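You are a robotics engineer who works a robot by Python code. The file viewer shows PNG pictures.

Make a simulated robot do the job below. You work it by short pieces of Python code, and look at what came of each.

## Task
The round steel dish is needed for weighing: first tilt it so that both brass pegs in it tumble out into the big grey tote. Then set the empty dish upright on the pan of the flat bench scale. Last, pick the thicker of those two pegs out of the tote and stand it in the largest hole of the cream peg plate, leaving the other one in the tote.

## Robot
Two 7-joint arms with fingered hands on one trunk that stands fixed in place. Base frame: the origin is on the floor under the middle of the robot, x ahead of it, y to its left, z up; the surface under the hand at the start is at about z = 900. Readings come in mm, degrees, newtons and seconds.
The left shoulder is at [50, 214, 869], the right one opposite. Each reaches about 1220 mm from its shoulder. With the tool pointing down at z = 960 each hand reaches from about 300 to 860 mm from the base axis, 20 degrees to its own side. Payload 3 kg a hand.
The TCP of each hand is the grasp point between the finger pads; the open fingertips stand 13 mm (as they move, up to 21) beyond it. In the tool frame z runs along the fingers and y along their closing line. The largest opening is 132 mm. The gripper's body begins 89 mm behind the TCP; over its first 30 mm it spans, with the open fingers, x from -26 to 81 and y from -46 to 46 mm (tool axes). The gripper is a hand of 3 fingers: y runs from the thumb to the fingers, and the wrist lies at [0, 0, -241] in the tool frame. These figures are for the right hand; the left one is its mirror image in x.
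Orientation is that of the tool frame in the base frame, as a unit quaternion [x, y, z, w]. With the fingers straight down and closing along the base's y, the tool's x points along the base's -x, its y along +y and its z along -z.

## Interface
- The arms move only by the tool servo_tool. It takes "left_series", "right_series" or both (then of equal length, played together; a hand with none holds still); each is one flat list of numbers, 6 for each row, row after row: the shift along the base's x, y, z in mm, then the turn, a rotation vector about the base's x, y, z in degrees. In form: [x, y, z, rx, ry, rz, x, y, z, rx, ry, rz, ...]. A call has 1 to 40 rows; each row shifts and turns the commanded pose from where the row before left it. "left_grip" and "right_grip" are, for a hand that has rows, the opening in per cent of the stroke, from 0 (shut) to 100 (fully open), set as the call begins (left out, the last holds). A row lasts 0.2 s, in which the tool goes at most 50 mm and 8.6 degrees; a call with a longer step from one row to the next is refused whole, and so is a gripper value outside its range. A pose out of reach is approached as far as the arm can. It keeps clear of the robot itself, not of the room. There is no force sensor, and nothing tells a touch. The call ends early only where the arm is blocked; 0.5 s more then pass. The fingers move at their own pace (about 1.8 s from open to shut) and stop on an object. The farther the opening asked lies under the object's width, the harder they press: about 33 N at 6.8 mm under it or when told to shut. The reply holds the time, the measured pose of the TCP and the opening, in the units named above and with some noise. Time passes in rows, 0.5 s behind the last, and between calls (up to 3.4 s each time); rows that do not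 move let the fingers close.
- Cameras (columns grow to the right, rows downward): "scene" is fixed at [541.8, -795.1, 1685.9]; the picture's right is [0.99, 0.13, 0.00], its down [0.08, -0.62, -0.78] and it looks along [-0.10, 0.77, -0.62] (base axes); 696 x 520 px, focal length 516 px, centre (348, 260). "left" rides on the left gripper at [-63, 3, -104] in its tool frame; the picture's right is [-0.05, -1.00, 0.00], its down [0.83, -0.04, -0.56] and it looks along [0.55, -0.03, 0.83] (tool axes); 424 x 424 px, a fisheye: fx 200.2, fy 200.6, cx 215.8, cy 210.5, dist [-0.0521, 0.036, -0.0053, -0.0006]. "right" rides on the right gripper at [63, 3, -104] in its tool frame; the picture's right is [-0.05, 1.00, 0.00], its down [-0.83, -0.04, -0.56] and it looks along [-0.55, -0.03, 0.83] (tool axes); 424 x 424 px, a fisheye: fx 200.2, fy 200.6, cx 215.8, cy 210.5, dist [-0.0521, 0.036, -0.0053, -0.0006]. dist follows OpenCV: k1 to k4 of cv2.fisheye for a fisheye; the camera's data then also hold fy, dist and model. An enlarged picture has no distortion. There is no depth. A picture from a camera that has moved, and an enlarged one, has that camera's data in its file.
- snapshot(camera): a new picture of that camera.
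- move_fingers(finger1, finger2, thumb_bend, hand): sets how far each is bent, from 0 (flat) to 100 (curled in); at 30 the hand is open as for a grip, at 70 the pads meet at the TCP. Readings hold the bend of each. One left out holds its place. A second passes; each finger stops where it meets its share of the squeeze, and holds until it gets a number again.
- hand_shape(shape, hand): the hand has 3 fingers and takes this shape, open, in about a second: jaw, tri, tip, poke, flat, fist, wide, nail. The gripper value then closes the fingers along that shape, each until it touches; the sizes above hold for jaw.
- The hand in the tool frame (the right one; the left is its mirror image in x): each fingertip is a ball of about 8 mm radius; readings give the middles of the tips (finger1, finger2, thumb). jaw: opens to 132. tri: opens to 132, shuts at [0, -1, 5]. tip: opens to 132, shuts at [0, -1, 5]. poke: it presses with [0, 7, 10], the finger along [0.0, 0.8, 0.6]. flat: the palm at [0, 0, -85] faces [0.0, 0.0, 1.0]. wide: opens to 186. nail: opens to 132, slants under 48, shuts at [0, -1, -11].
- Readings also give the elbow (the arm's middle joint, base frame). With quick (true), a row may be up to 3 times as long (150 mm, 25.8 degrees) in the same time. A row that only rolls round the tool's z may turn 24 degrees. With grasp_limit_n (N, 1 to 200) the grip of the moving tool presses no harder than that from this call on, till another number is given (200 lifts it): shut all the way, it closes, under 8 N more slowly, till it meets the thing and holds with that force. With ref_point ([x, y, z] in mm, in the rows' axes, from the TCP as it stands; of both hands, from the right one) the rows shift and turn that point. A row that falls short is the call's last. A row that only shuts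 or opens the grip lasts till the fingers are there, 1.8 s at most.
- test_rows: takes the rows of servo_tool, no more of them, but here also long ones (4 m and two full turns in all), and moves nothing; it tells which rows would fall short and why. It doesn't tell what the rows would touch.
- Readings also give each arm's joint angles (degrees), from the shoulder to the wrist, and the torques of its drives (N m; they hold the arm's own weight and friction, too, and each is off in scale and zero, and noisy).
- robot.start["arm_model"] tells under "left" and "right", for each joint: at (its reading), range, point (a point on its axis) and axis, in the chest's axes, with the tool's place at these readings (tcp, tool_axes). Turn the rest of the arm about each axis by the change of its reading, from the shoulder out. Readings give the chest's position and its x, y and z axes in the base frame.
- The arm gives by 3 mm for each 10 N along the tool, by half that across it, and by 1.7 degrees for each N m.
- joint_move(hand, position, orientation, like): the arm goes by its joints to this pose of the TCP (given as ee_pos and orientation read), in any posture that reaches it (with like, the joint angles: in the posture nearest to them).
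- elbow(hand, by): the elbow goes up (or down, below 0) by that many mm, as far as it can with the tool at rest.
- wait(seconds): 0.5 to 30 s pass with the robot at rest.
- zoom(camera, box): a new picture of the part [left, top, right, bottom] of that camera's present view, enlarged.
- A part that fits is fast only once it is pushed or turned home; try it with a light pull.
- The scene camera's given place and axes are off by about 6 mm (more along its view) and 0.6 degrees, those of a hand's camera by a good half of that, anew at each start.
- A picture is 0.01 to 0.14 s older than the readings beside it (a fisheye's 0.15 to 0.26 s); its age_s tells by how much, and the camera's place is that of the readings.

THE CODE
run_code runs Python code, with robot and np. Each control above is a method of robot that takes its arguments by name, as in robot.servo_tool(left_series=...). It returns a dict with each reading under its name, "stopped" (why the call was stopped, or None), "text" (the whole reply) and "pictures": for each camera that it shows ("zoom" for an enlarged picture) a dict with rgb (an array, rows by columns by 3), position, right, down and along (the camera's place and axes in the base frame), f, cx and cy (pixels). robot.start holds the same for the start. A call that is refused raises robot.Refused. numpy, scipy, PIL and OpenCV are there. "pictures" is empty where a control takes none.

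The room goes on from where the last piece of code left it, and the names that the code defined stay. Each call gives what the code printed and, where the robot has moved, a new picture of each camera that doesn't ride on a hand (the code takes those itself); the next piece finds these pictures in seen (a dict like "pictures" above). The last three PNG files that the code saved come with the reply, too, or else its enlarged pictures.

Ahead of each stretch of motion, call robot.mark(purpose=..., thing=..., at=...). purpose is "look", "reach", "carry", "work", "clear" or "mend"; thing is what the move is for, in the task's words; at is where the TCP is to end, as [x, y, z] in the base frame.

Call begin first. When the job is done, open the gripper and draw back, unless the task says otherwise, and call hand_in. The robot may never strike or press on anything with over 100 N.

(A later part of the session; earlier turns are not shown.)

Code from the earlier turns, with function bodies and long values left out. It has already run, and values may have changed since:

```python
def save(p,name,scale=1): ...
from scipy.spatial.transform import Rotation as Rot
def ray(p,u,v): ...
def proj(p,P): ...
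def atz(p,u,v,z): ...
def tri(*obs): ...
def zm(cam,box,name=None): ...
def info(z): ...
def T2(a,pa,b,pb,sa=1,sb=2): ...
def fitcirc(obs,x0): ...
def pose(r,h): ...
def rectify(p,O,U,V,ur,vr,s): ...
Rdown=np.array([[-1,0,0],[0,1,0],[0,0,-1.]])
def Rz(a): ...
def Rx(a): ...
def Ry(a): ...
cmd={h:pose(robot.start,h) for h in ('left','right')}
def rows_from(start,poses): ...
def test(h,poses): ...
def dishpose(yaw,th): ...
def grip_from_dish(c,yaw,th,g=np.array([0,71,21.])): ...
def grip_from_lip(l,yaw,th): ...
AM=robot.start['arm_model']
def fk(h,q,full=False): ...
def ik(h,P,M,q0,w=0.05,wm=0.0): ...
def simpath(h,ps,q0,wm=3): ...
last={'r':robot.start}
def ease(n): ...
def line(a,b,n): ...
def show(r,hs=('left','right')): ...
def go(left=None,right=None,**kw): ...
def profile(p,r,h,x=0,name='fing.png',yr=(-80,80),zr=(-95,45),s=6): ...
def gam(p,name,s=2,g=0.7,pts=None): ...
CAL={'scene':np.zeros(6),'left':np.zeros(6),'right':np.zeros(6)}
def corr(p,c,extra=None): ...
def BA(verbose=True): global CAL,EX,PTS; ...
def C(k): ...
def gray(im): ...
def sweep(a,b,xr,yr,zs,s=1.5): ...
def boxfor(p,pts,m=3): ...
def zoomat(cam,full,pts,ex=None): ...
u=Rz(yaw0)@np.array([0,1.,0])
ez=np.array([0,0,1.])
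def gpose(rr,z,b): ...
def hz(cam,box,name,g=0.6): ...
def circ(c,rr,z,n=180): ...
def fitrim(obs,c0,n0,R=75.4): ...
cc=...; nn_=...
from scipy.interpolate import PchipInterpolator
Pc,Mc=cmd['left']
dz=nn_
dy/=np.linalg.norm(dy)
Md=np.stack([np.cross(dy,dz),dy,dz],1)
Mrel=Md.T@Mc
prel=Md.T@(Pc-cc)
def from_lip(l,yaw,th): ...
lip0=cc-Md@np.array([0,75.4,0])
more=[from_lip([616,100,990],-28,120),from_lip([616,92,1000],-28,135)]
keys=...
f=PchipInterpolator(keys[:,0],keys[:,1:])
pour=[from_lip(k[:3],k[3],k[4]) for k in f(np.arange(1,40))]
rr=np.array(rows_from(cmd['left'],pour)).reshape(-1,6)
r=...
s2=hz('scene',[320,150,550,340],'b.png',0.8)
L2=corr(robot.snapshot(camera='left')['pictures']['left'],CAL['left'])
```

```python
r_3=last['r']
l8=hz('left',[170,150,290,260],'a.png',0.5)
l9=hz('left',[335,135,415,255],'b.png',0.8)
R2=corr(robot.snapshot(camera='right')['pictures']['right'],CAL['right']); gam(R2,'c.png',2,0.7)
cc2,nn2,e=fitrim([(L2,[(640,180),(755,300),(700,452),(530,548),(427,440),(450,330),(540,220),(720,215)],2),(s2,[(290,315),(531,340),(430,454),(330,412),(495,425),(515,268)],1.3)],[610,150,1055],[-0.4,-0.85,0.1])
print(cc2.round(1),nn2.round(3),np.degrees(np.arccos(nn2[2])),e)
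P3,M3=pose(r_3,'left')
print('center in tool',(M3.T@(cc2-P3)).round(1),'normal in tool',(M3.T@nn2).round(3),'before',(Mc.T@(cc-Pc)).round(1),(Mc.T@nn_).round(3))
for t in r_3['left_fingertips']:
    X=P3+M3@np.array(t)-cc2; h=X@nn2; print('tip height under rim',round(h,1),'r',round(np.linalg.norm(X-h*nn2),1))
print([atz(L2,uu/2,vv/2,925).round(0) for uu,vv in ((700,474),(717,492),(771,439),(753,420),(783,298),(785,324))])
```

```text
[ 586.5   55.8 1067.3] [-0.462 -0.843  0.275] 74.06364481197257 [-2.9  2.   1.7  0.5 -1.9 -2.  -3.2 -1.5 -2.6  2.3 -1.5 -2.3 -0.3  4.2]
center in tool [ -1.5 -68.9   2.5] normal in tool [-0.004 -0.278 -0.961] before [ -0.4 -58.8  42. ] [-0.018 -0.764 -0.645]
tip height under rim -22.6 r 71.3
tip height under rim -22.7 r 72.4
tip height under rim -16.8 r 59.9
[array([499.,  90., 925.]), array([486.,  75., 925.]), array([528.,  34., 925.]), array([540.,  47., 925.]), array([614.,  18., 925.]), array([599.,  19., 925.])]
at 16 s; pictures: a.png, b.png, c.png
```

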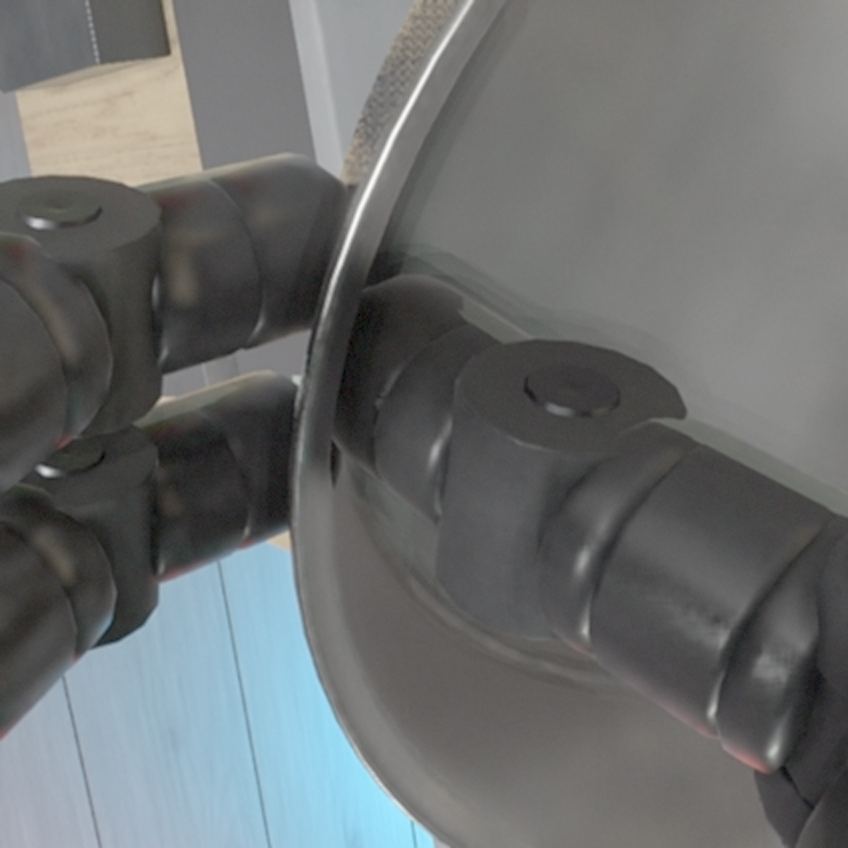

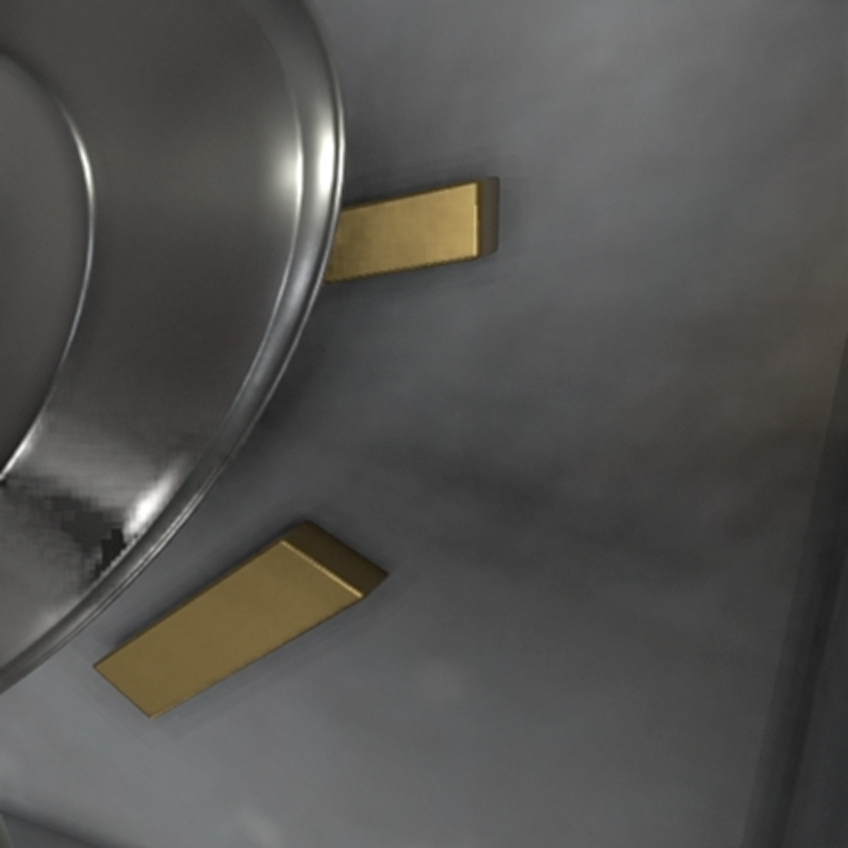

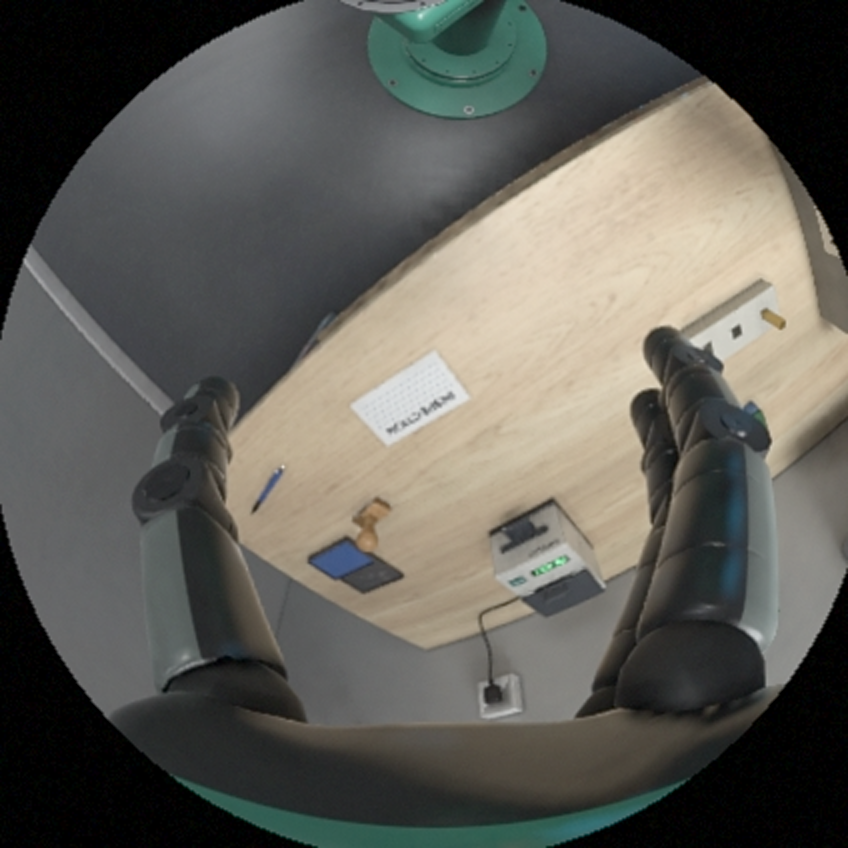

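```python
sq=np.array([atz(C('l1'),uu/2,vv/2,926) for uu,vv in [(175,174),(511,183),(697,722),(466,716)]]); print(sq.round(0),sq.mean(0), atz(C('l1'),316,340.5,927))
print([atz(C('z3'),uu,vv,926).round(0) for uu,vv in ((118,195),(415,225))])
def hp(p,yaw,b): return (np.array(p,float),Rz(yaw)@Rx(-b)@Rdown)
Pn,Mn=cmd['left']; e=Rot.from_matrix(Mn@Rdown.T).as_euler('ZXY',degrees=True); print(Pn,e)
keys=np.array([
 [0,*Pn,e[0],-e[1]],
 [3,604,115,1134,-25,-46],
 [7,610,195,1138,-14,-19],
 [11,616,300,1128,2,7],
 [15,621,415,1108,16,24],
 [18,624,485,1080,23,28],
 [21,625,505,1035,25,28],
 [24,625,506,992,25,28]])
f=PchipInterpolator(keys[:,0],keys[:,1:])
back=[hp(k[:3],k[3],k[4]) for k in f(np.arange(1,25))]
rr=np.array(rows_from(cmd['left'],back)).reshape(-1,6); print(np.linalg.norm(rr[:,:3],axis=1).round(0),np.linalg.norm(rr[:,3:],axis=1).round(1))
# clearance of the dish to the tote's far rim, for 0 and 20 degrees of droop
def dishpts(P,M,droop):
    n=Rx(-droop)@np.array([0,-0.278,-0.961]); c=Rx(-droop)@(np.array([0,-69,2.5])-[0,0,4])+[0,0,4]
    e1=np.array([1.,0,0]); e2=np.cross(n,e1); t=np.linspace(0,2*np.pi,72)
    o=[c-h*n+R*(np.cos(t)[:,None]*e1+np.sin(t)[:,None]*e2) for h,R in ((0,75.4),(30,65.6),(42,60),(42,30))]
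    return P+np.concatenate(o)@M.T
print((Rx(-20)@np.array([0,-0.278,-0.961])).round(2))
for P,M in back:
    o=[]
    for dr in (0,20):
        X=dishpts(P,M,dr); yr=258+(X[:,0]-439)*(-29/376)+7
        o.append(np.hypot(np.maximum(abs(X[:,1]-yr)-8,0),np.maximum(X[:,2]-1029,0)).min().round(0)); o.append(X[:,2].min().round(0))
    print(P.round(0),o)
test('left',back+[hp([625,506,950],25,28)])
```

```text
[[751. 513. 926.]
 [736. 351. 926.]
 [522. 367. 926.]
 [537. 532. 926.]] [636.52184854 440.84422503 926.        ] [547.76786088 400.01668467 927.        ]
[array([535., 534., 926.]), array([754., 518., 926.])]
[ 602.67553507   85.37273489 1127.82325055] [-29.36780088  58.16766509   0.44070418]
[ 8. 10. 12. 16. 20. 22. 23. 24. 26. 28. 28. 29. 30. 30. 28. 28. 27. 20.
 17. 17. 16. 15. 14. 14.] [3.4 4.4 5.1 6.2 7.4 7.9 7.7 7.7 8.1 7.8 7.  6.4 6.1 5.4 4.1 3.4 2.9 1.8
 1.  0.7 0.3 0.  0.  0. ]
[ 0.   -0.59 -0.81]
[ 603.   93. 1130.] [np.float64(129.0), np.float64(1001.0), np.float64(106.0), np.float64(986.0)]
[ 603.  103. 1132.] [np.float64(125.0), np.float64(1005.0), np.float64(103.0), np.float64(990.0)]
[ 604.  115. 1134.] [np.float64(120.0), np.float64(1010.0), np.float64(98.0), np.float64(994.0)]
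[ 605.  131. 1135.] [np.float64(114.0), np.float64(1016.0), np.float64(93.0), np.float64(1000.0)]
[ 607.  150. 1137.] [np.float64(105.0), np.float64(1024.0), np.float64(86.0), np.float64(1007.0)]
[ 608.  172. 1138.] [np.float64(96.0), np.float64(1034.0), np.float64(78.0), np.float64(1013.0)]
[ 610.  195. 1138.] [np.float64(87.0), np.float64(1044.0), np.float64(69.0), np.float64(1019.0)]
[ 612.  219. 1137.] [np.float64(79.0), np.float64(1055.0), np.float64(61.0), np.float64(1025.0)]
[ 613.  245. 1135.] [np.float64(72.0), np.float64(1065.0), np.float64(52.0), np.float64(1031.0)]
[ 615.  272. 1131.] [np.float64(66.0), np.float64(1074.0), np.float64(42.0), np.float64(1038.0)]
[ 616.  300. 1128.] [np.float64(62.0), np.float64(1083.0), np.float64(31.0), np.float64(1044.0)]
[ 617.  329. 1124.] [np.float64(63.0), np.float64(1090.0), np.float64(25.0), np.float64(1050.0)]
[ 619.  358. 1120.] [np.float64(67.0), np.float64(1095.0), np.float64(25.0), np.float64(1054.0)]
[ 620.  388. 1114.] [np.float64(70.0), np.float64(1090.0), np.float64(32.0), np.float64(1057.0)]
[ 621.  415. 1108.] [np.float64(77.0), np.float64(1084.0), np.float64(49.0), np.float64(1057.0)]
[ 622.  442. 1100.] [np.float64(89.0), np.float64(1077.0), np.float64(69.0), np.float64(1053.0)]
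[ 623.  468. 1091.] [np.float64(105.0), np.float64(1068.0), np.float64(90.0), np.float64(1047.0)]
[ 624.  485. 1080.] [np.float64(116.0), np.float64(1057.0), np.float64(102.0), np.float64(1037.0)]
[ 624.  495. 1066.] [np.float64(120.0), np.float64(1043.0), np.float64(105.0), np.float64(1024.0)]
[ 625.  502. 1051.] [np.float64(123.0), np.float64(1027.0), np.float64(109.0), np.float64(1008.0)]
[ 625.  505. 1035.] [np.float64(123.0), np.float64(1012.0), np.float64(110.0), np.float64(992.0)]
[ 625.  506. 1020.] [np.float64(123.0), np.float64(997.0), np.float64(111.0), np.float64(978.0)]
[ 625.  506. 1006.] [np.float64(120.0), np.float64(983.0), np.float64(111.0), np.float64(964.0)]
[625. 506. 992.] [np.float64(119.0), np.float64(969.0), np.float64(111.0), np.float64(949.0)]
every row is in reach
left fingertips at the last pose, as now bent (base frame): [[635.0, 514.0, 943.0], [613.0, 505.0, 943.0], [628.0, 500.0, 951.0]]
at 16 s; pictures: scene
```

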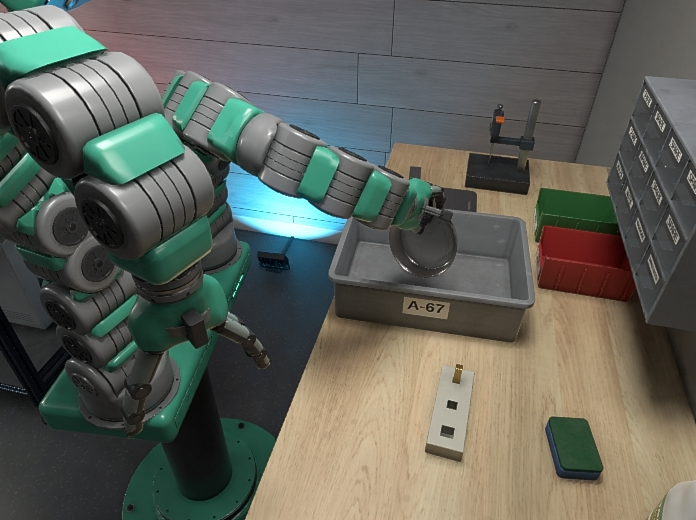

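```python
keys[:,3]=[Pn[2],1136,1146,1142,1120,1087,1042,1000]
keys[-3:,1]=[621,621,621]
f=PchipInterpolator(keys[:,0],keys[:,1:])
back=[hp(k[:3],k[3],k[4]) for k in f(np.arange(1,25))]
robot.mark(purpose='carry',thing='empty steel dish to the pan of the bench scale',at=[621,505,950])
r=go(left=back); r_4=r
L3raw=robot.snapshot(camera='left')['pictures']['left']; L3=corr(L3raw,CAL['left']); gam(L3,'a.png',2,0.7)
s3=hz('scene',[385,130,505,220],'b.png',0.8)
l10=hz('left',[110,60,350,300],'c.png',0.6)
```

```text
t 21.6 stopped None
left [619.8 506.7 998.7] err [-1.2  0.7 -1.3] [ 0.1  0.2 -0.2] w 1.9 q [16.2, 14.3, 17.1, 11.0, 2.5, 31.8, 75.4] tips [[-12.2, 3.8, 2.2], [12.1, 5.3, 4.1], [0.0, -9.0, 3.4]] bend [72.0, 72.0, 69.0] tq [0.21, -24.68, -5.58, -8.31, 1.6, 0.21, -0.08]
at 22 s; pictures: scene, a.png, b.png, c.png
```

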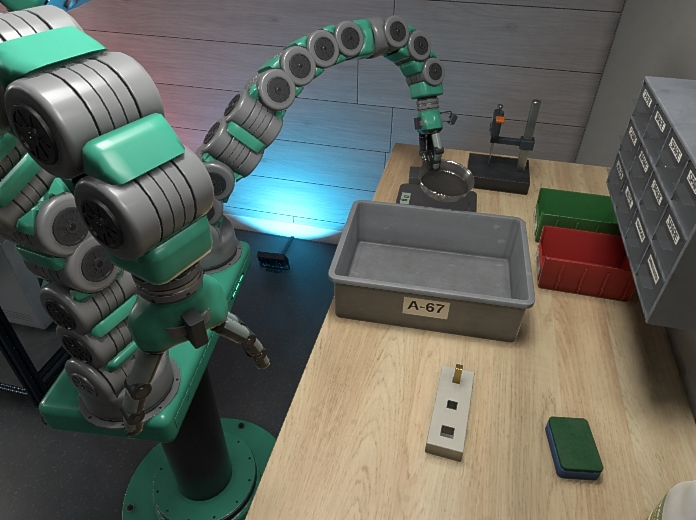

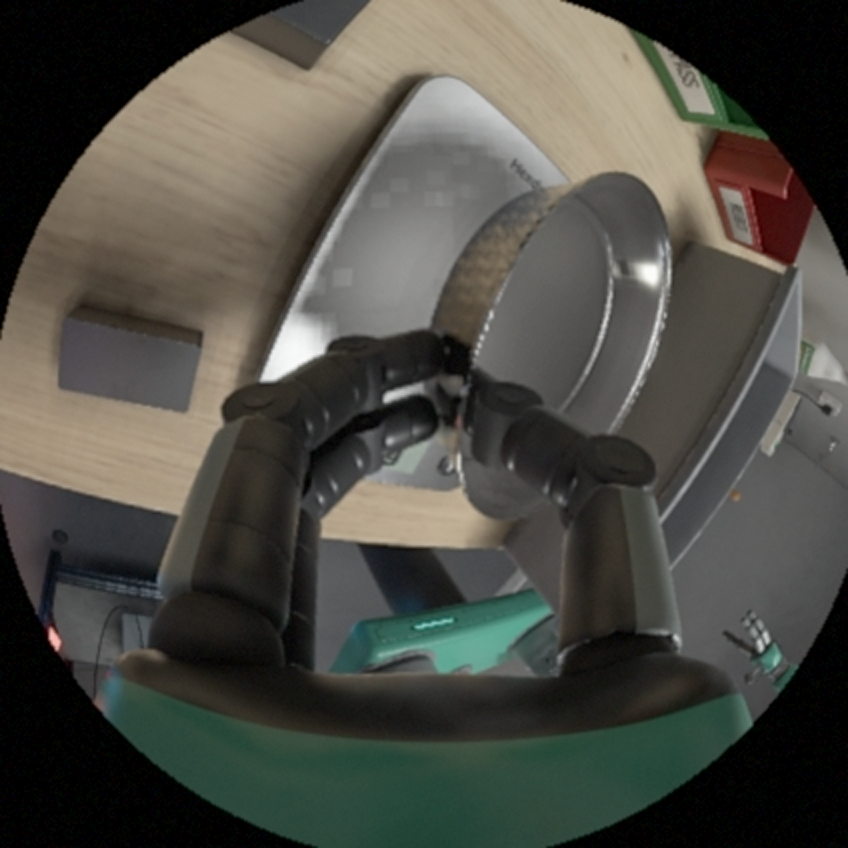

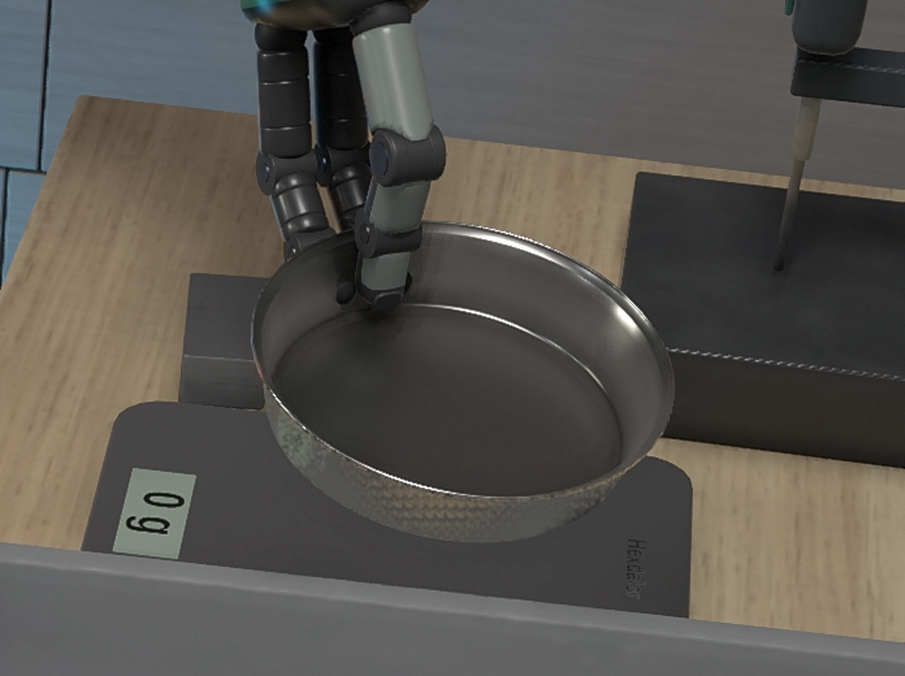

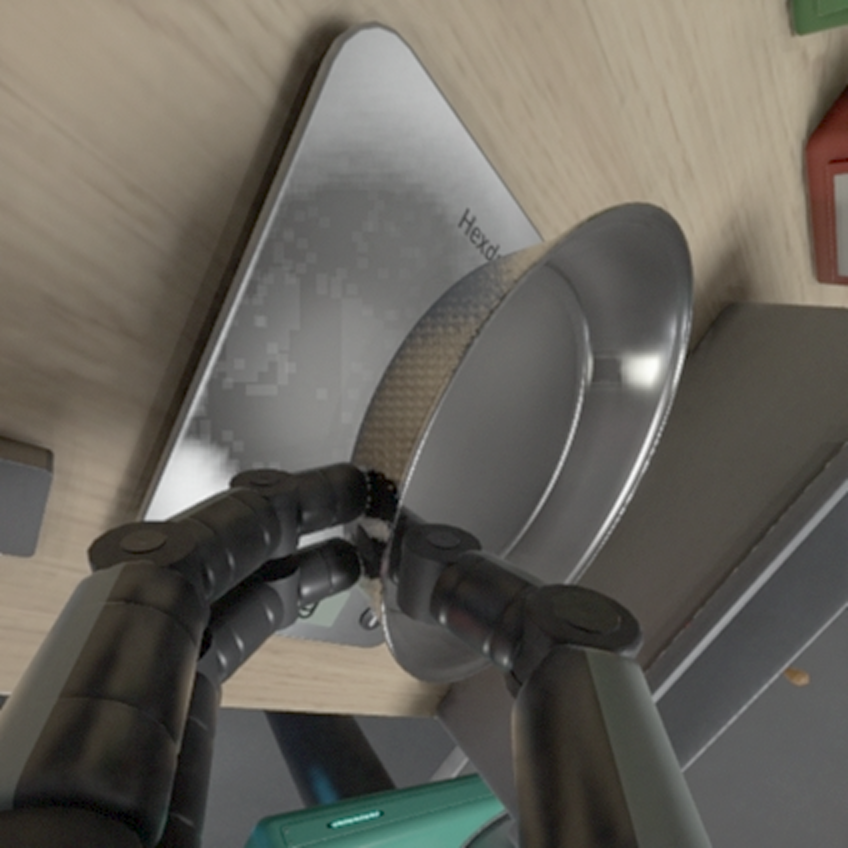

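```python
cc3,nn3,e=fitrim([(l10,[(636,202),(693,290),(650,460),(580,578),(435,682),(384,620),(408,470),(500,298)],2),(s3,[(450,222),(251,330),(675,385),(500,501),(330,450),(600,270),(640,455),(280,268)],1.3)],[650,445,1005],[0.05,-0.1,1])
print(cc3.round(1),nn3.round(3),np.degrees(np.arccos(nn3[2])),e)
P4,M4=pose(r_4,'left')
print('center in tool',(M4.T@(cc3-P4)).round(1),'normal in tool',(M4.T@nn3).round(3))
for t in r_4['left_fingertips']:
    X=P4+M4@np.array(t)-cc3; h=X@nn3; print('tip height under rim',round(h,1),'r',round(np.linalg.norm(X-h*nn3),1))
print('H',tri((s3,637/1.3,541/1.3),(l10,462/2,217/2)))
print('disp',tri((s3,180/1.3,561/1.3),(l10,351/2,590/2),(C('l1'),592/2,658/2)))
print('corner',tri((s3,683/1.3,467/1.3),(l10,372/2,25/2),(C('l1'),192/2,181/2)))
print('gauge base',tri((L3,305/2,70/2),(C('z3'),366,209),(C('l1'),187/2,308/2)))
print('block',tri((L3,60/2,388/2),(C('z3'),155,130),(C('l1'),303/2,686/2)),tri((L3,187/2,411/2),(s3,183/1.3,355/1.3),(C('l1'),390/2,681/2)))
l11=hz('left',[180,205,250,260],'a.png',0.7)
l12=hz('left',[230,65,300,115],'b.png',0.7)
l13=hz('left',[20,140,120,220],'c.png',0.7)
```

```text
[ 655.   442.8 1005. ] [ 0.072 -0.179  0.981] 11.129314444565061 [-1.  -0.8  0.2  0.2 -0.9 -0.4  0.   0.3  0.  -0.4 -0.2  0.4 -0.4  0.7
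 -0.7 -0. ]
center in tool [ -5.1 -67.3  28.4] normal in tool [ 0.011 -0.628 -0.778]
tip height under rim -24.4 r 72.1
tip height under rim -26.6 r 73.8
tip height under rim -17.2 r 61.3
H (array([729.5, 464. , 920.6]), [0.2, 0.2])
disp (array([562.7, 427.9, 919.5]), [1.6, 0.6, 1.6])
corner (array([751.1, 517.7, 918.6]), [2.9, 2.0, 3.6])
gauge base (array([725.1, 574.7, 902.9]), [0.9, 1.4, 2.0])
block (array([561.2, 638.9, 924.8]), [0.7, 2.3, 2.3]) (array([560. , 573.4, 924.3]), [0.9, 1.6, 0.8])
at 22 s; pictures: a.png, b.png, c.png
```

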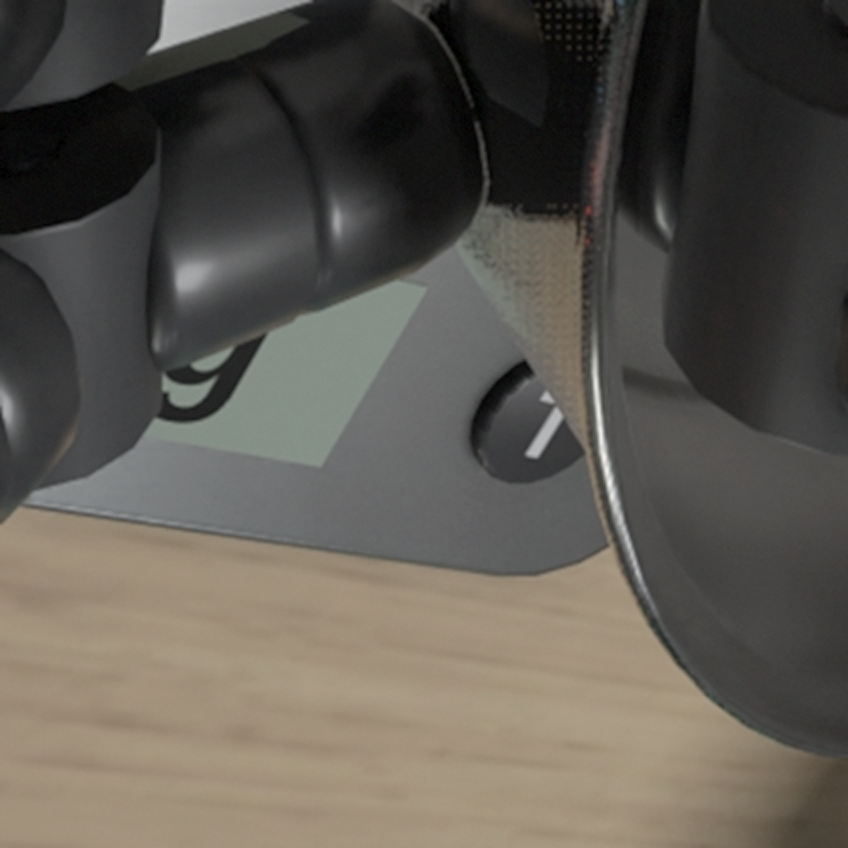

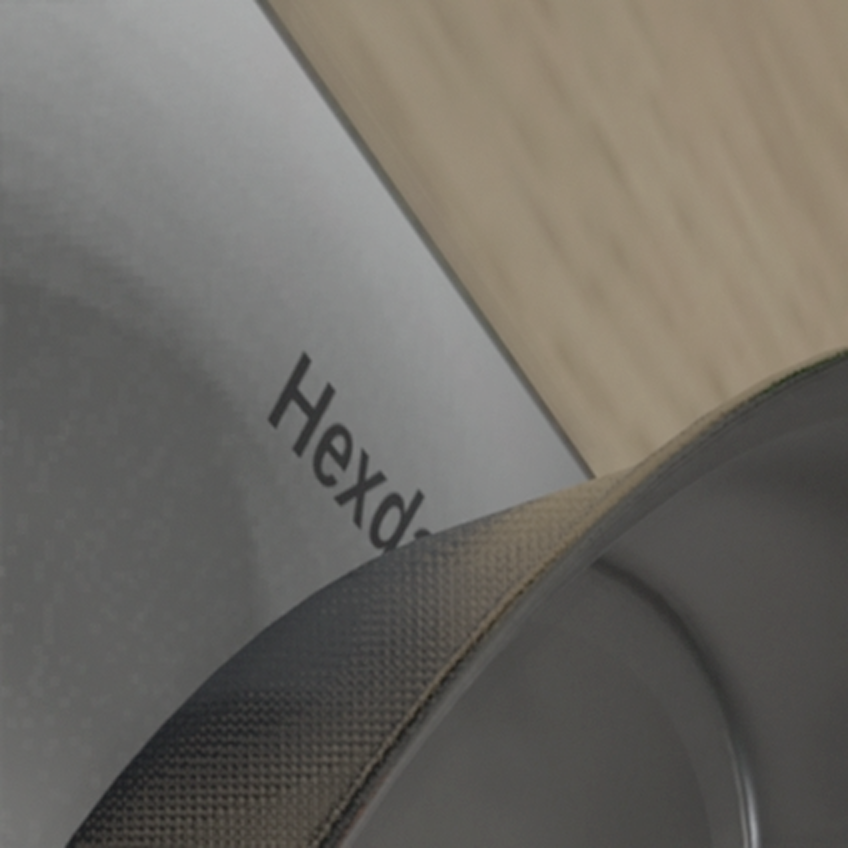

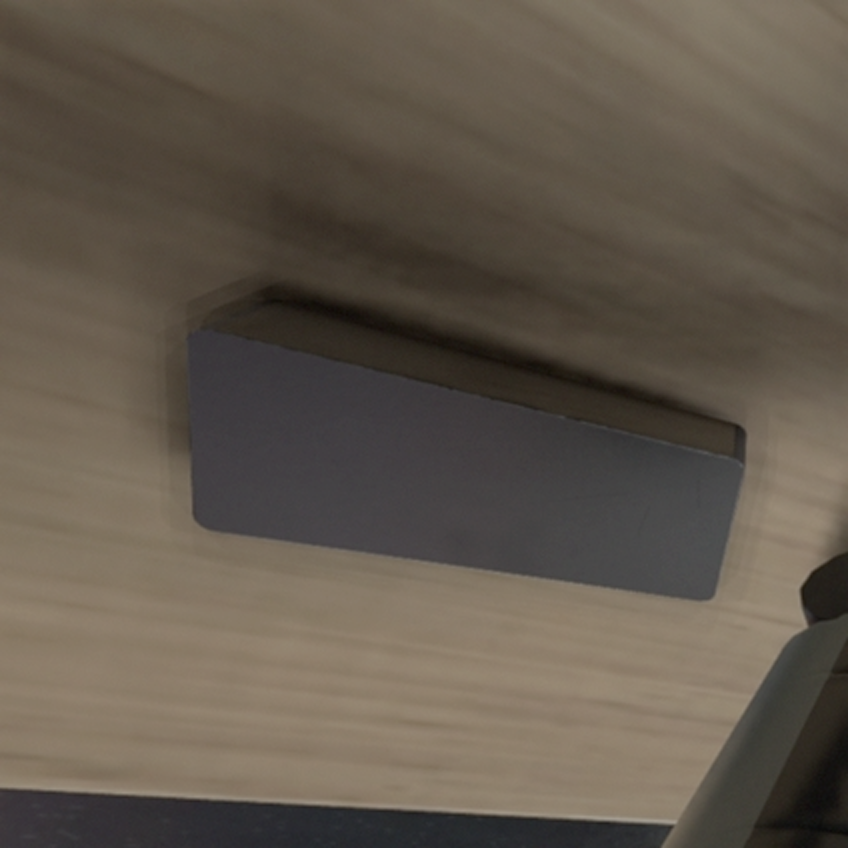

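```python
ax=np.cross(nn3,ez); Rl=Rot.from_rotvec(ax/np.linalg.norm(ax)*np.arccos(nn3[2])).as_matrix()
Pn,Mn=cmd['left']
tgt=(np.array([648,450,961.])+Rl@(P4-cc3)+(Pn-P4)*0.5, Rl@Mn); print(tgt[0])
mid=(tgt[0]+[0,0,14],tgt[1])
path=line(cmd['left'],mid,5)+[(tgt[0]+[0,0,z],tgt[1]) for z in (8,4,1.5,0)]
test('left',path)
robot.mark(purpose='carry',thing='empty steel dish to the pan of the bench scale',at=[float(x) for x in tgt[0].round(0)])
r=go(left=path); r_5=r
s4=hz('scene',[385,130,505,220],'b.png',0.8)
l14=hz('left',[110,60,350,300],'c.png',0.6)
```

```text
[614.34136635 511.13588252 941.45529556]
every row is in reach
left fingertips at the last pose, as now bent (base frame): [[624.0, 518.0, 935.0], [603.0, 508.0, 934.0], [618.0, 504.0, 944.0]]
t 23.8 stopped None
left [614.3 511.8 941.5] err [-0.   0.7  0. ] [-0.4 -0.4 -0. ] w 2.0 q [15.1, 16.3, 22.6, 10.8, 7.8, 31.9, 66.8] tips [[-12.2, 3.8, 2.2], [12.0, 3.8, 3.9], [0.0, -9.0, 3.4]] bend [72.0, 72.0, 69.0] tq [-0.61, -19.0, -5.42, -3.92, 1.62, 0.13, -0.09]
at 24 s; pictures: scene, b.png, c.png
```

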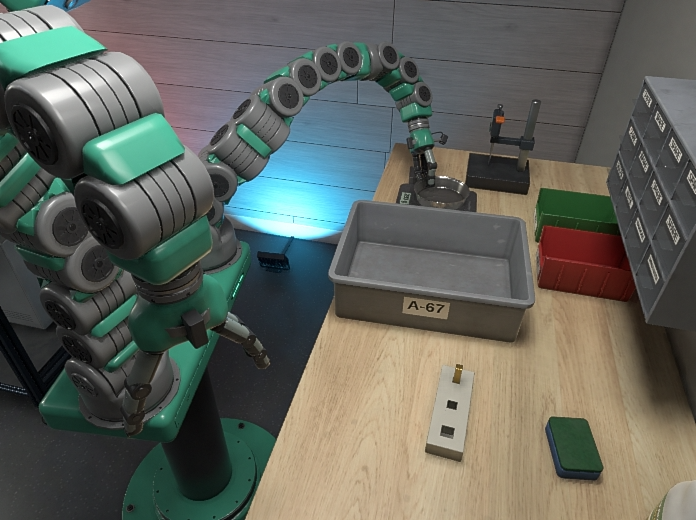

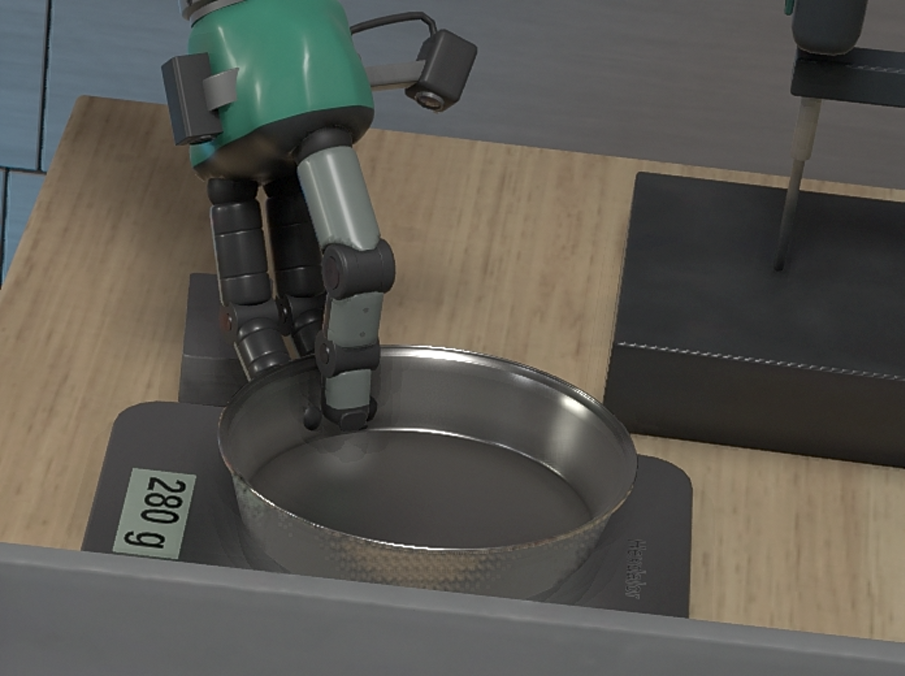

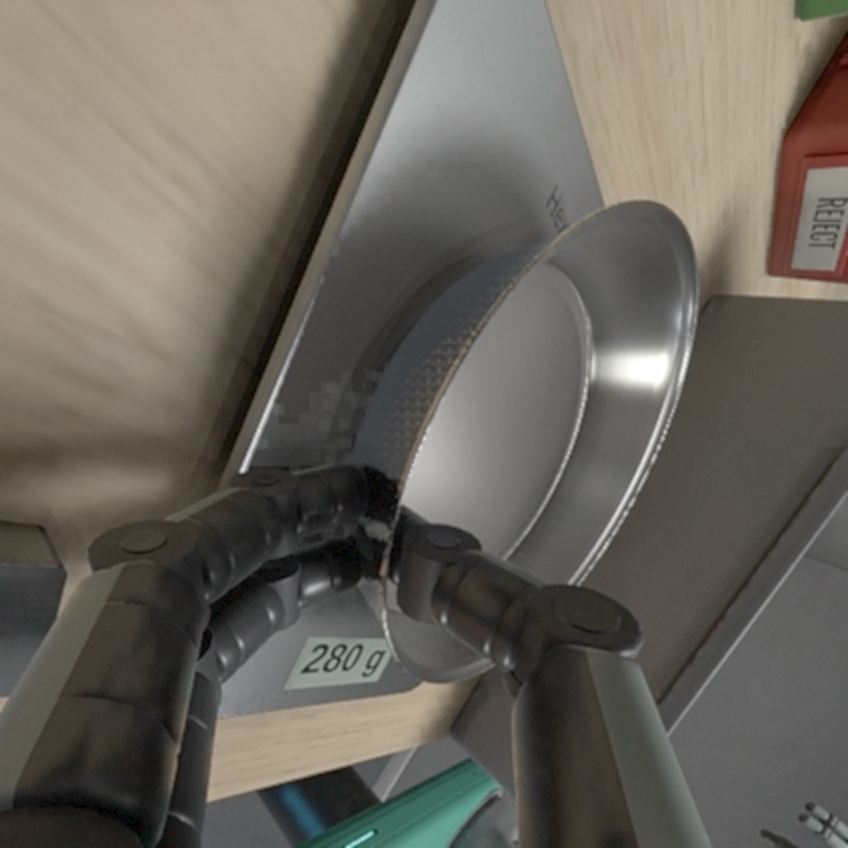

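```python
pk=[atz(l9,uu/2,vv/2,926) for uu,vv in ((94,665),(152,717),(362,596),(284,540))]
print(np.round(pk,1),np.mean(pk,0)); print([round(np.linalg.norm(pk[i]-pk[(i+1)%4]),1) for i in range(4)])
print('thin',np.round([atz(l9,uu/2,vv/2,922) for uu,vv in ((477,183),(477,257))],1))
axp=(pk[2]+pk[3]-pk[0]-pk[1]); axp/=np.linalg.norm(axp); yp=np.degrees(np.arctan2(axp[1],axp[0])); print(yp)
H=np.mean([PTS[k] for k in ('h1','h2','h3','h4')],0); d=(PTS['p1']+PTS['p2']-PTS['p3']-PTS['p4']); yh=np.degrees(np.arctan2(d[1],d[0]))-90; print(H,yh)
def pp(p,yaw,pitch): return (np.array(p,float),Rz(yaw)@Ry(pitch)@Rdown)   # pitch>0: wrist leans to the camera side
g=np.mean(pk,0)+axp*12; g[2]=922
ps=[hp([600,540,1000],25,36),hp([590,430,1090],10,22),pp([545,200,1100],-25,0),pp(g+[0,0,90],yp,3),pp(g,yp,4),pp(g+[0,0,150],yp,2),
    pp([560,-50,1110],-35,-20),pp([610,-160,1100],-22,-45),pp([640,-250,1050],-12,-70),pp([H[0],H[1],1000],yh,-82),pp([H[0],H[1],957],yh,-82)]
test('left',ps); simpath('left',ps,last['r']['left_joint angles']);
w1=hz('scene',[370,10,470,140],'a.png',0.8); w2=hz('scene',[0,20,260,330],'b.png',0.8)
```

```text
[[499.4  90.7 926. ]
 [485.8  77.6 926. ]
 [526.6  36.1 926. ]
 [539.8  48.7 926. ]] [512.92784171  63.27384365 926.        ]
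[np.float64(18.8), np.float64(58.2), np.float64(18.2), np.float64(58.3)]
thin [[614.   19.6 922. ]
 [599.5  19.7 922. ]]
-45.782877233407405
[ 647.47823649 -280.75189096  930.13231131] -9.882306572443724
left hand would fall short: row 9, 10, 11 (row 9: joint 3 at its end (1 is at the shoulder); short by 7.0 mm and 2.0 degrees; another posture of the arm reaches the last pose)
left fingertips at the last pose, as now bent (base frame): [[653.0, -277.0, 967.0], [650.0, -277.0, 943.0], [649.0, -289.0, 955.0]]
[ 600.  540. 1000.] [48. 20.  1.  3. 37. 39. 80.] 3.0 elbow [ 328.  535. 1226.] wrist [ 536.  666. 1195.]
[ 590.  430. 1090.] [38. 14. -2.  8. 25. 39. 74.] 0.2 elbow [ 350.  423. 1353.] wrist [ 574.  519. 1314.]
[ 545.  200. 1100.] [10.  8. -7. 16. 14. 31. 62.] 0.0 elbow [ 321.  190. 1447.] wrist [ 545.  200. 1341.]
[ 521.   55. 1012.] [-8. 10. -9. 17. 14. 28. 59.] 0.0 elbow [ 341.   91. 1406.] wrist [ 530.   46. 1253.]
[521.  55. 922.] [-8. 13. -9. 18. 13. 24. 60.] 0.0 elbow [ 381.   78. 1355.] wrist [ 533.   43. 1163.]
[ 521.   55. 1072.] [-12.   9.  -5.  16.   8.  31.  61.] 0.0 elbow [ 320.  108. 1434.] wrist [ 527.   49. 1313.]
[ 560.  -50. 1110.] [-17.   8.  -6.  16.  15.  24.  76.] 0.0 elbow [ 291.   87. 1449.] wrist [ 492.   -3. 1337.]
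[ 610. -160. 1100.] [-18.   9. -16.  16.  19.  14. 104.] 0.0 elbow [ 263.   -5. 1402.] wrist [ 452.  -96. 1271.]
[ 640. -250. 1050.] [-12.  12. -36.  10. -17.  16. 172.] 10.5 elbow [ 225.  -86. 1232.] wrist [ 424. -205. 1147.]
[ 647. -281. 1000.] [-19.  34. -29. -11. -75.  24. 134.] 0.1 elbow [236. -92. 942.] wrist [ 412. -240. 1034.]
[ 647. -281.  957.] [-23.  35. -26. -11. -77.  22. 138.] 0.1 elbow [227. -94. 917.] wrist [ 412. -240.  991.]
at 24 s; pictures: scene, a.png, b.png
```

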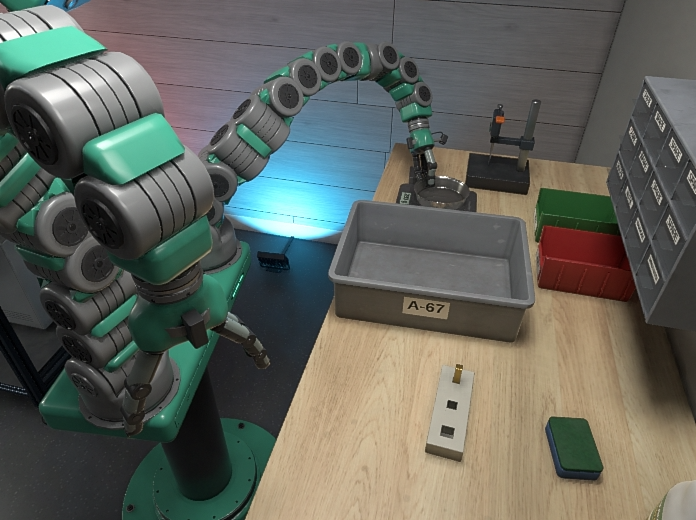

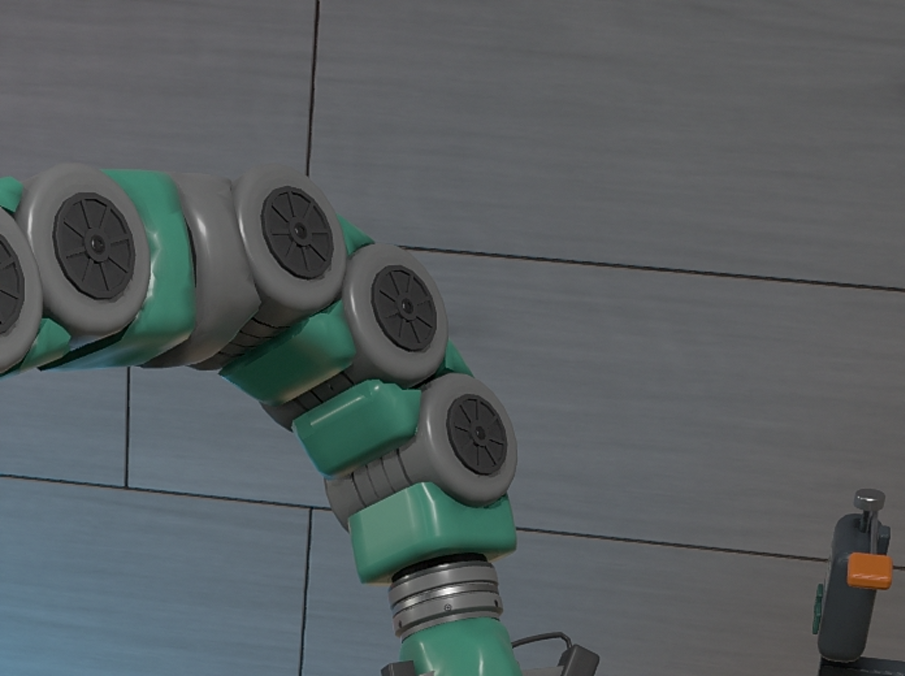

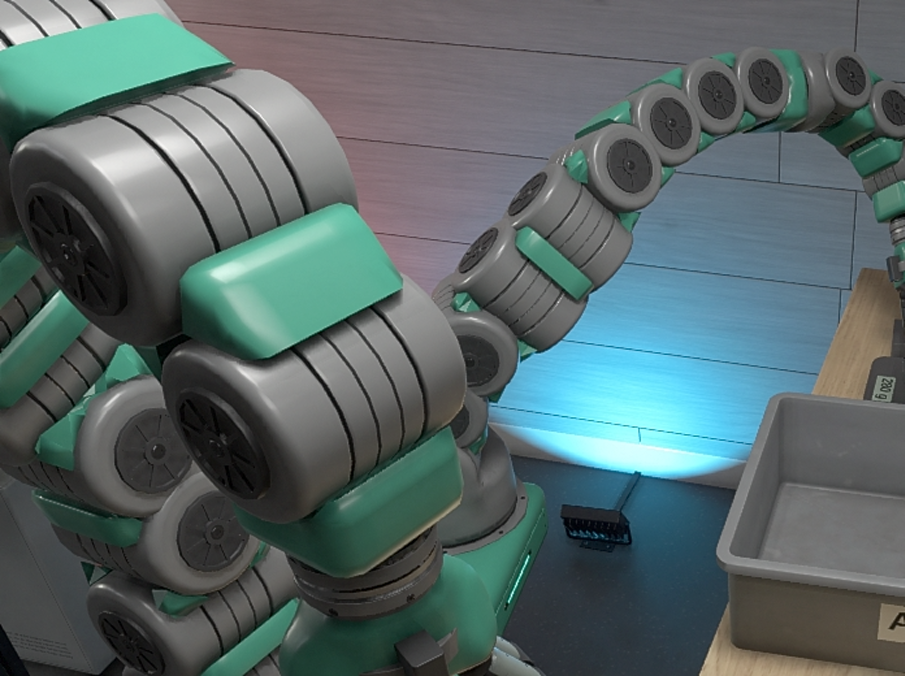

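```python
rng=np.random.default_rng(0)
def sols(h,P,M,n=14):
    rg=np.array(AM[h]['range']); out=[]
    for i in range(n):
        q,e=ik(h,P,M,rng.uniform(rg[:,0],rg[:,1]),0.0,3)
        if e<1 and not any(np.abs(q-o).max()<8 for o in out): out.append(q)
    for q in out:
        pts=fk(h,q,True)[2]; print('  ',q.round(0),'elbow',pts[3].round(0),'j5',pts[4].round(0),'wrist',pts[5].round(0))
for h in ('left',):
    for yaw in (yh,yh+90,yh-90):
        print(h,round(yaw)); sols(h,*pp([H[0],H[1],957],yaw,-82))
for yaw in (yh,yh+90):
    P,M=pp([H[0],H[1],957],yaw,-82); print('right',round(yaw)); sols('right',P,M@Rz(180))
```

```text
left -10
   [ -42.   23.  -18.   21. -105.   21. -109.] elbow [ 233. -166. 1144.] j5 [ 255. -191. 1077.] wrist [ 412. -240.  991.]
   [-23.  35. -26. -11. -77.  23. 137.] elbow [227. -94. 916.] j5 [ 253. -151.  959.] wrist [ 412. -240.  991.]
   [-51.  22.   7.  14.  48. -13.  47.] elbow [ 375.  -75. 1171.] j5 [ 422. -116. 1128.] wrist [ 412. -240.  991.]
   [-106.   26.   30.    9. -122.   15. -146.] elbow [ 194. -147. 1060.] j5 [ 234. -199. 1023.] wrist [ 412. -240.  991.]
   [-105.   32.   28.   -6.  -54.   16.  144.] elbow [ 189. -134.  974.] j5 [ 234. -188. 1001.] wrist [ 412. -240.  991.]
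left 80
left -100
right -10
   [ -6.  18.  16.  26.  -8. -20.  74.] elbow [ 425. -310. 1228.] j5 [ 458. -298. 1161.] wrist [ 412. -240.  991.]
right 80
   [ 41.  26.  -1.   5.  76.  39. -15.] elbow [ 370. -479. 1057.] j5 [ 428. -525. 1044.] wrist [ 606. -516.  991.]
   [ 26.  26.  -6.  10. -97. -30. 153.] elbow [ 443. -347. 1071.] j5 [ 508. -365. 1036.] wrist [ 606. -516.  991.]
at 24 s; pictures: none, as the robot has not moved
```

```python
Pn,Mn=cmd['left']; uo=Rz(25)@np.array([0,1.,0]); wd=uo*np.sin(np.radians(17))+ez*np.cos(np.radians(17))
clear=[(Pn+[0,0,0.8],Mn),(Pn+wd*3,Mn),(Pn+wd*10,Mn),(Pn+wd*22,Mn),(Pn+wd*37,Mn),(Pn+wd*44+[0,0,12],Mn)]
e=Rot.from_matrix(Mn@Rdown.T).as_euler('ZXY',degrees=True); print(e)
g=np.mean(pk,0)+axp*12; g[2]=922
ks=[clear[-1],hp([598,490,1050],20,30),hp([575,370,1092],3,16),hp([545,220,1090],-24,3),pp([526,100,1050],-42,1),pp([g[0],g[1],985],yp,2)]
ts=[0,3,6,10,14,18]
from scipy.spatial.transform import RotationSpline
def spline(ks,ts):
    f=PchipInterpolator(ts,np.array([k[0] for k in ks])); M0=ks[0][1]
    rv=np.array([Rot.from_matrix(k[1]@M0.T).as_rotvec() for k in ks]); fr=PchipInterpolator(ts,rv)
    return [(f(t),Rot.from_rotvec(fr(t)).as_matrix()@M0) for t in range(1,ts[-1]+1)]
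topeg=spline(ks,ts)
rr=np.array(rows_from(cmd['left'],clear+topeg)).reshape(-1,6); print(np.linalg.norm(rr[:,:3],axis=1).round(0),np.linalg.norm(rr[:,3:],axis=1).round(1))
t=test('left',clear+topeg)
if 'every row' in t['text']:
    robot.mark(purpose='clear',thing='empty steel dish on the scale',at=[float(x) for x in clear[-1][0].round(0)])
    r=go(left=clear,left_grip=10)
    s5=hz('scene',[385,130,505,220],'a.png',0.8); l15=hz('left',[110,60,350,300],'b.png',0.6)
```

```text
[ 25.41805629 -39.1117501    0.75276034]
[ 1.  2.  7. 12. 15. 19. 20. 22. 24. 36. 49. 46. 40. 40. 38. 36. 35. 36.
 33. 26. 21. 21. 20. 19.] [0.  0.  0.  0.  0.  0.  2.7 3.6 4.3 6.1 8.  8.  7.7 8.2 7.7 6.4 5.7 5.5
 4.5 2.7 1.5 1.2 0.8 0.3]
every row is in reach
left fingertips at the last pose, as now bent (base frame): [[532.0, 50.0, 981.0], [515.0, 67.0, 981.0], [514.0, 49.0, 981.0]]
t 26.2 stopped None
left [606.5 523.2 995.6] err [-2.4  0.4  0.1] [-0.3  0.   0.1] w 13.8 q [15.3, 16.0, 21.8, 8.7, 8.6, 35.0, 69.8] tips [[-11.9, 14.5, 4.4], [12.3, 13.7, 5.0], [-0.5, -15.7, 2.8]] bend [66.0, 67.0, 66.0] tq [-0.22, -18.45, -6.13, -3.75, 1.47, -0.02, -0.07]
at 26 s; pictures: scene, a.png, b.png
```

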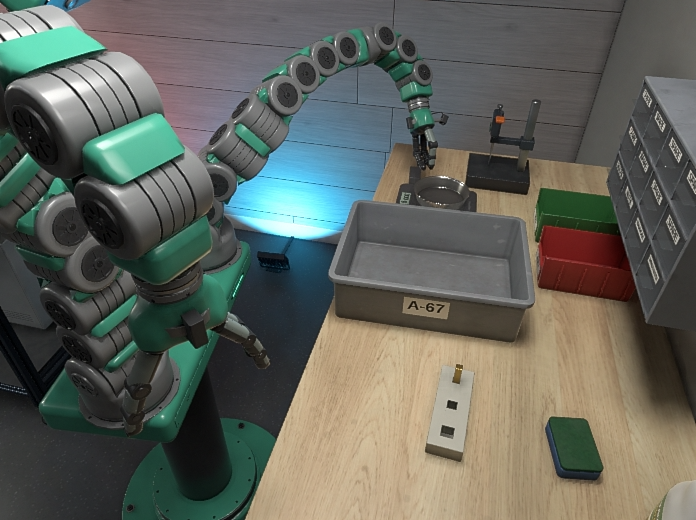

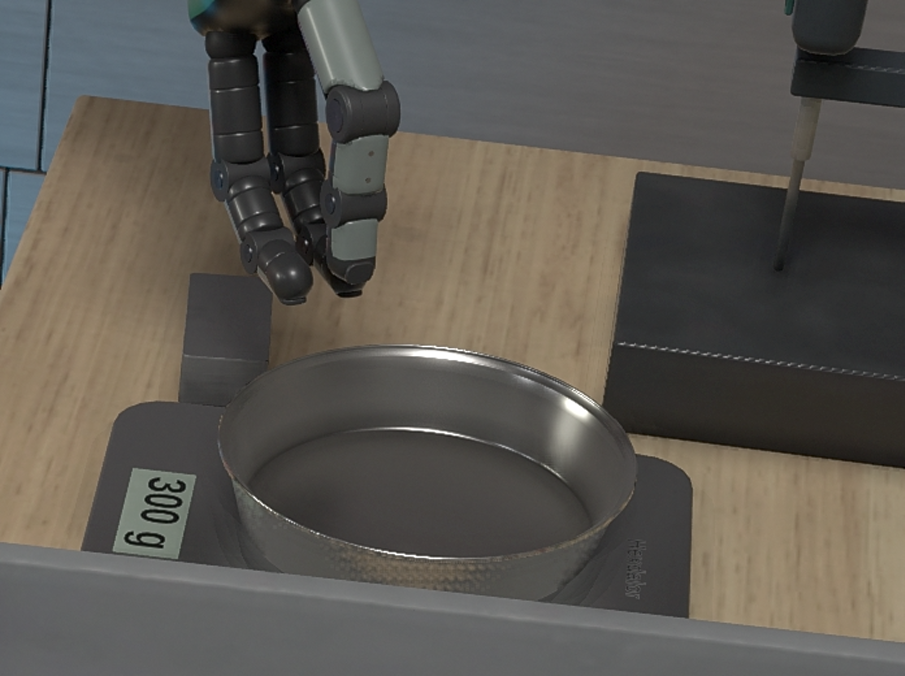

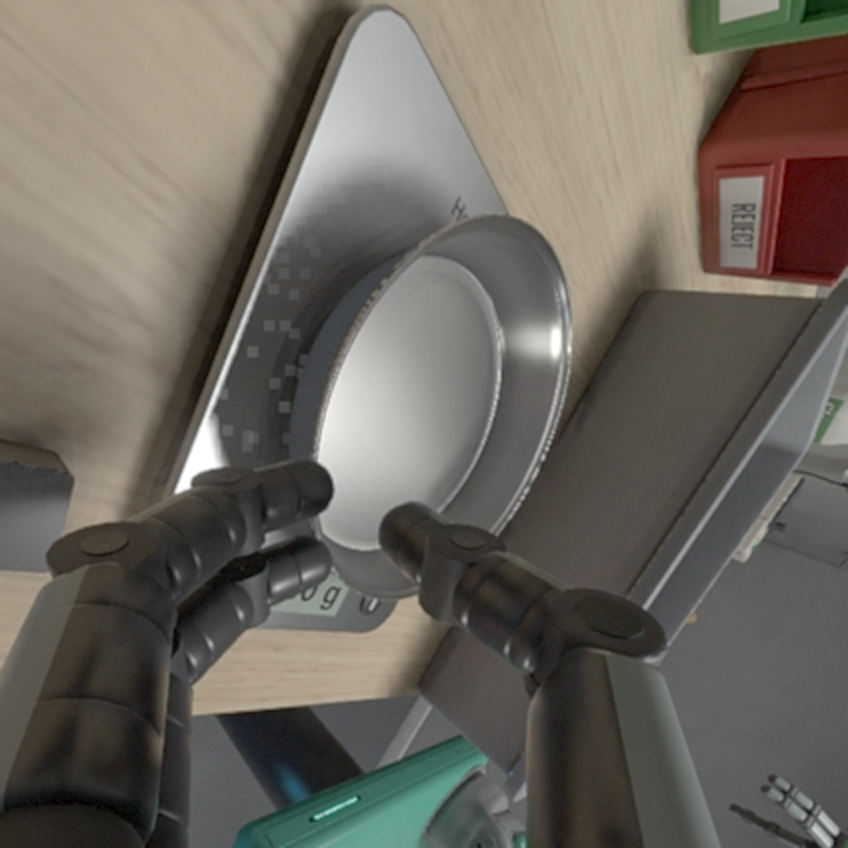

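```python
robot.mark(purpose='reach',thing='thicker brass peg in the tote',at=[float(x) for x in g.round(0)])
r=go(left=topeg,left_grip=27); r_6=r
L4raw=robot.snapshot(camera='left')['pictures']['left']; L4=corr(L4raw,CAL['left']); gam(L4,'a.png',2,0.7)
l16=hz('left',[160,100,280,220],'b.png',0.7)
s6=hz('scene',[320,170,480,340],'c.png',0.8)
```

```text
t 30.2 stopped None
left [520.6  56.  984.1] err [-0.7  1.3 -0.9] [ 0. -0. -0.] w 36.9 q [-14.7, 6.3, -4.6, 23.5, 8.5, 23.1, 58.7] tips [[-12.4, 26.5, 5.0], [12.8, 25.6, 4.9], [-0.3, -27.6, 3.8]] bend [59.0, 59.0, 59.0] tq [0.12, -14.73, 1.11, -5.26, -0.03, 0.12, -0.15]
at 30 s; pictures: scene, a.png, b.png, c.png
```

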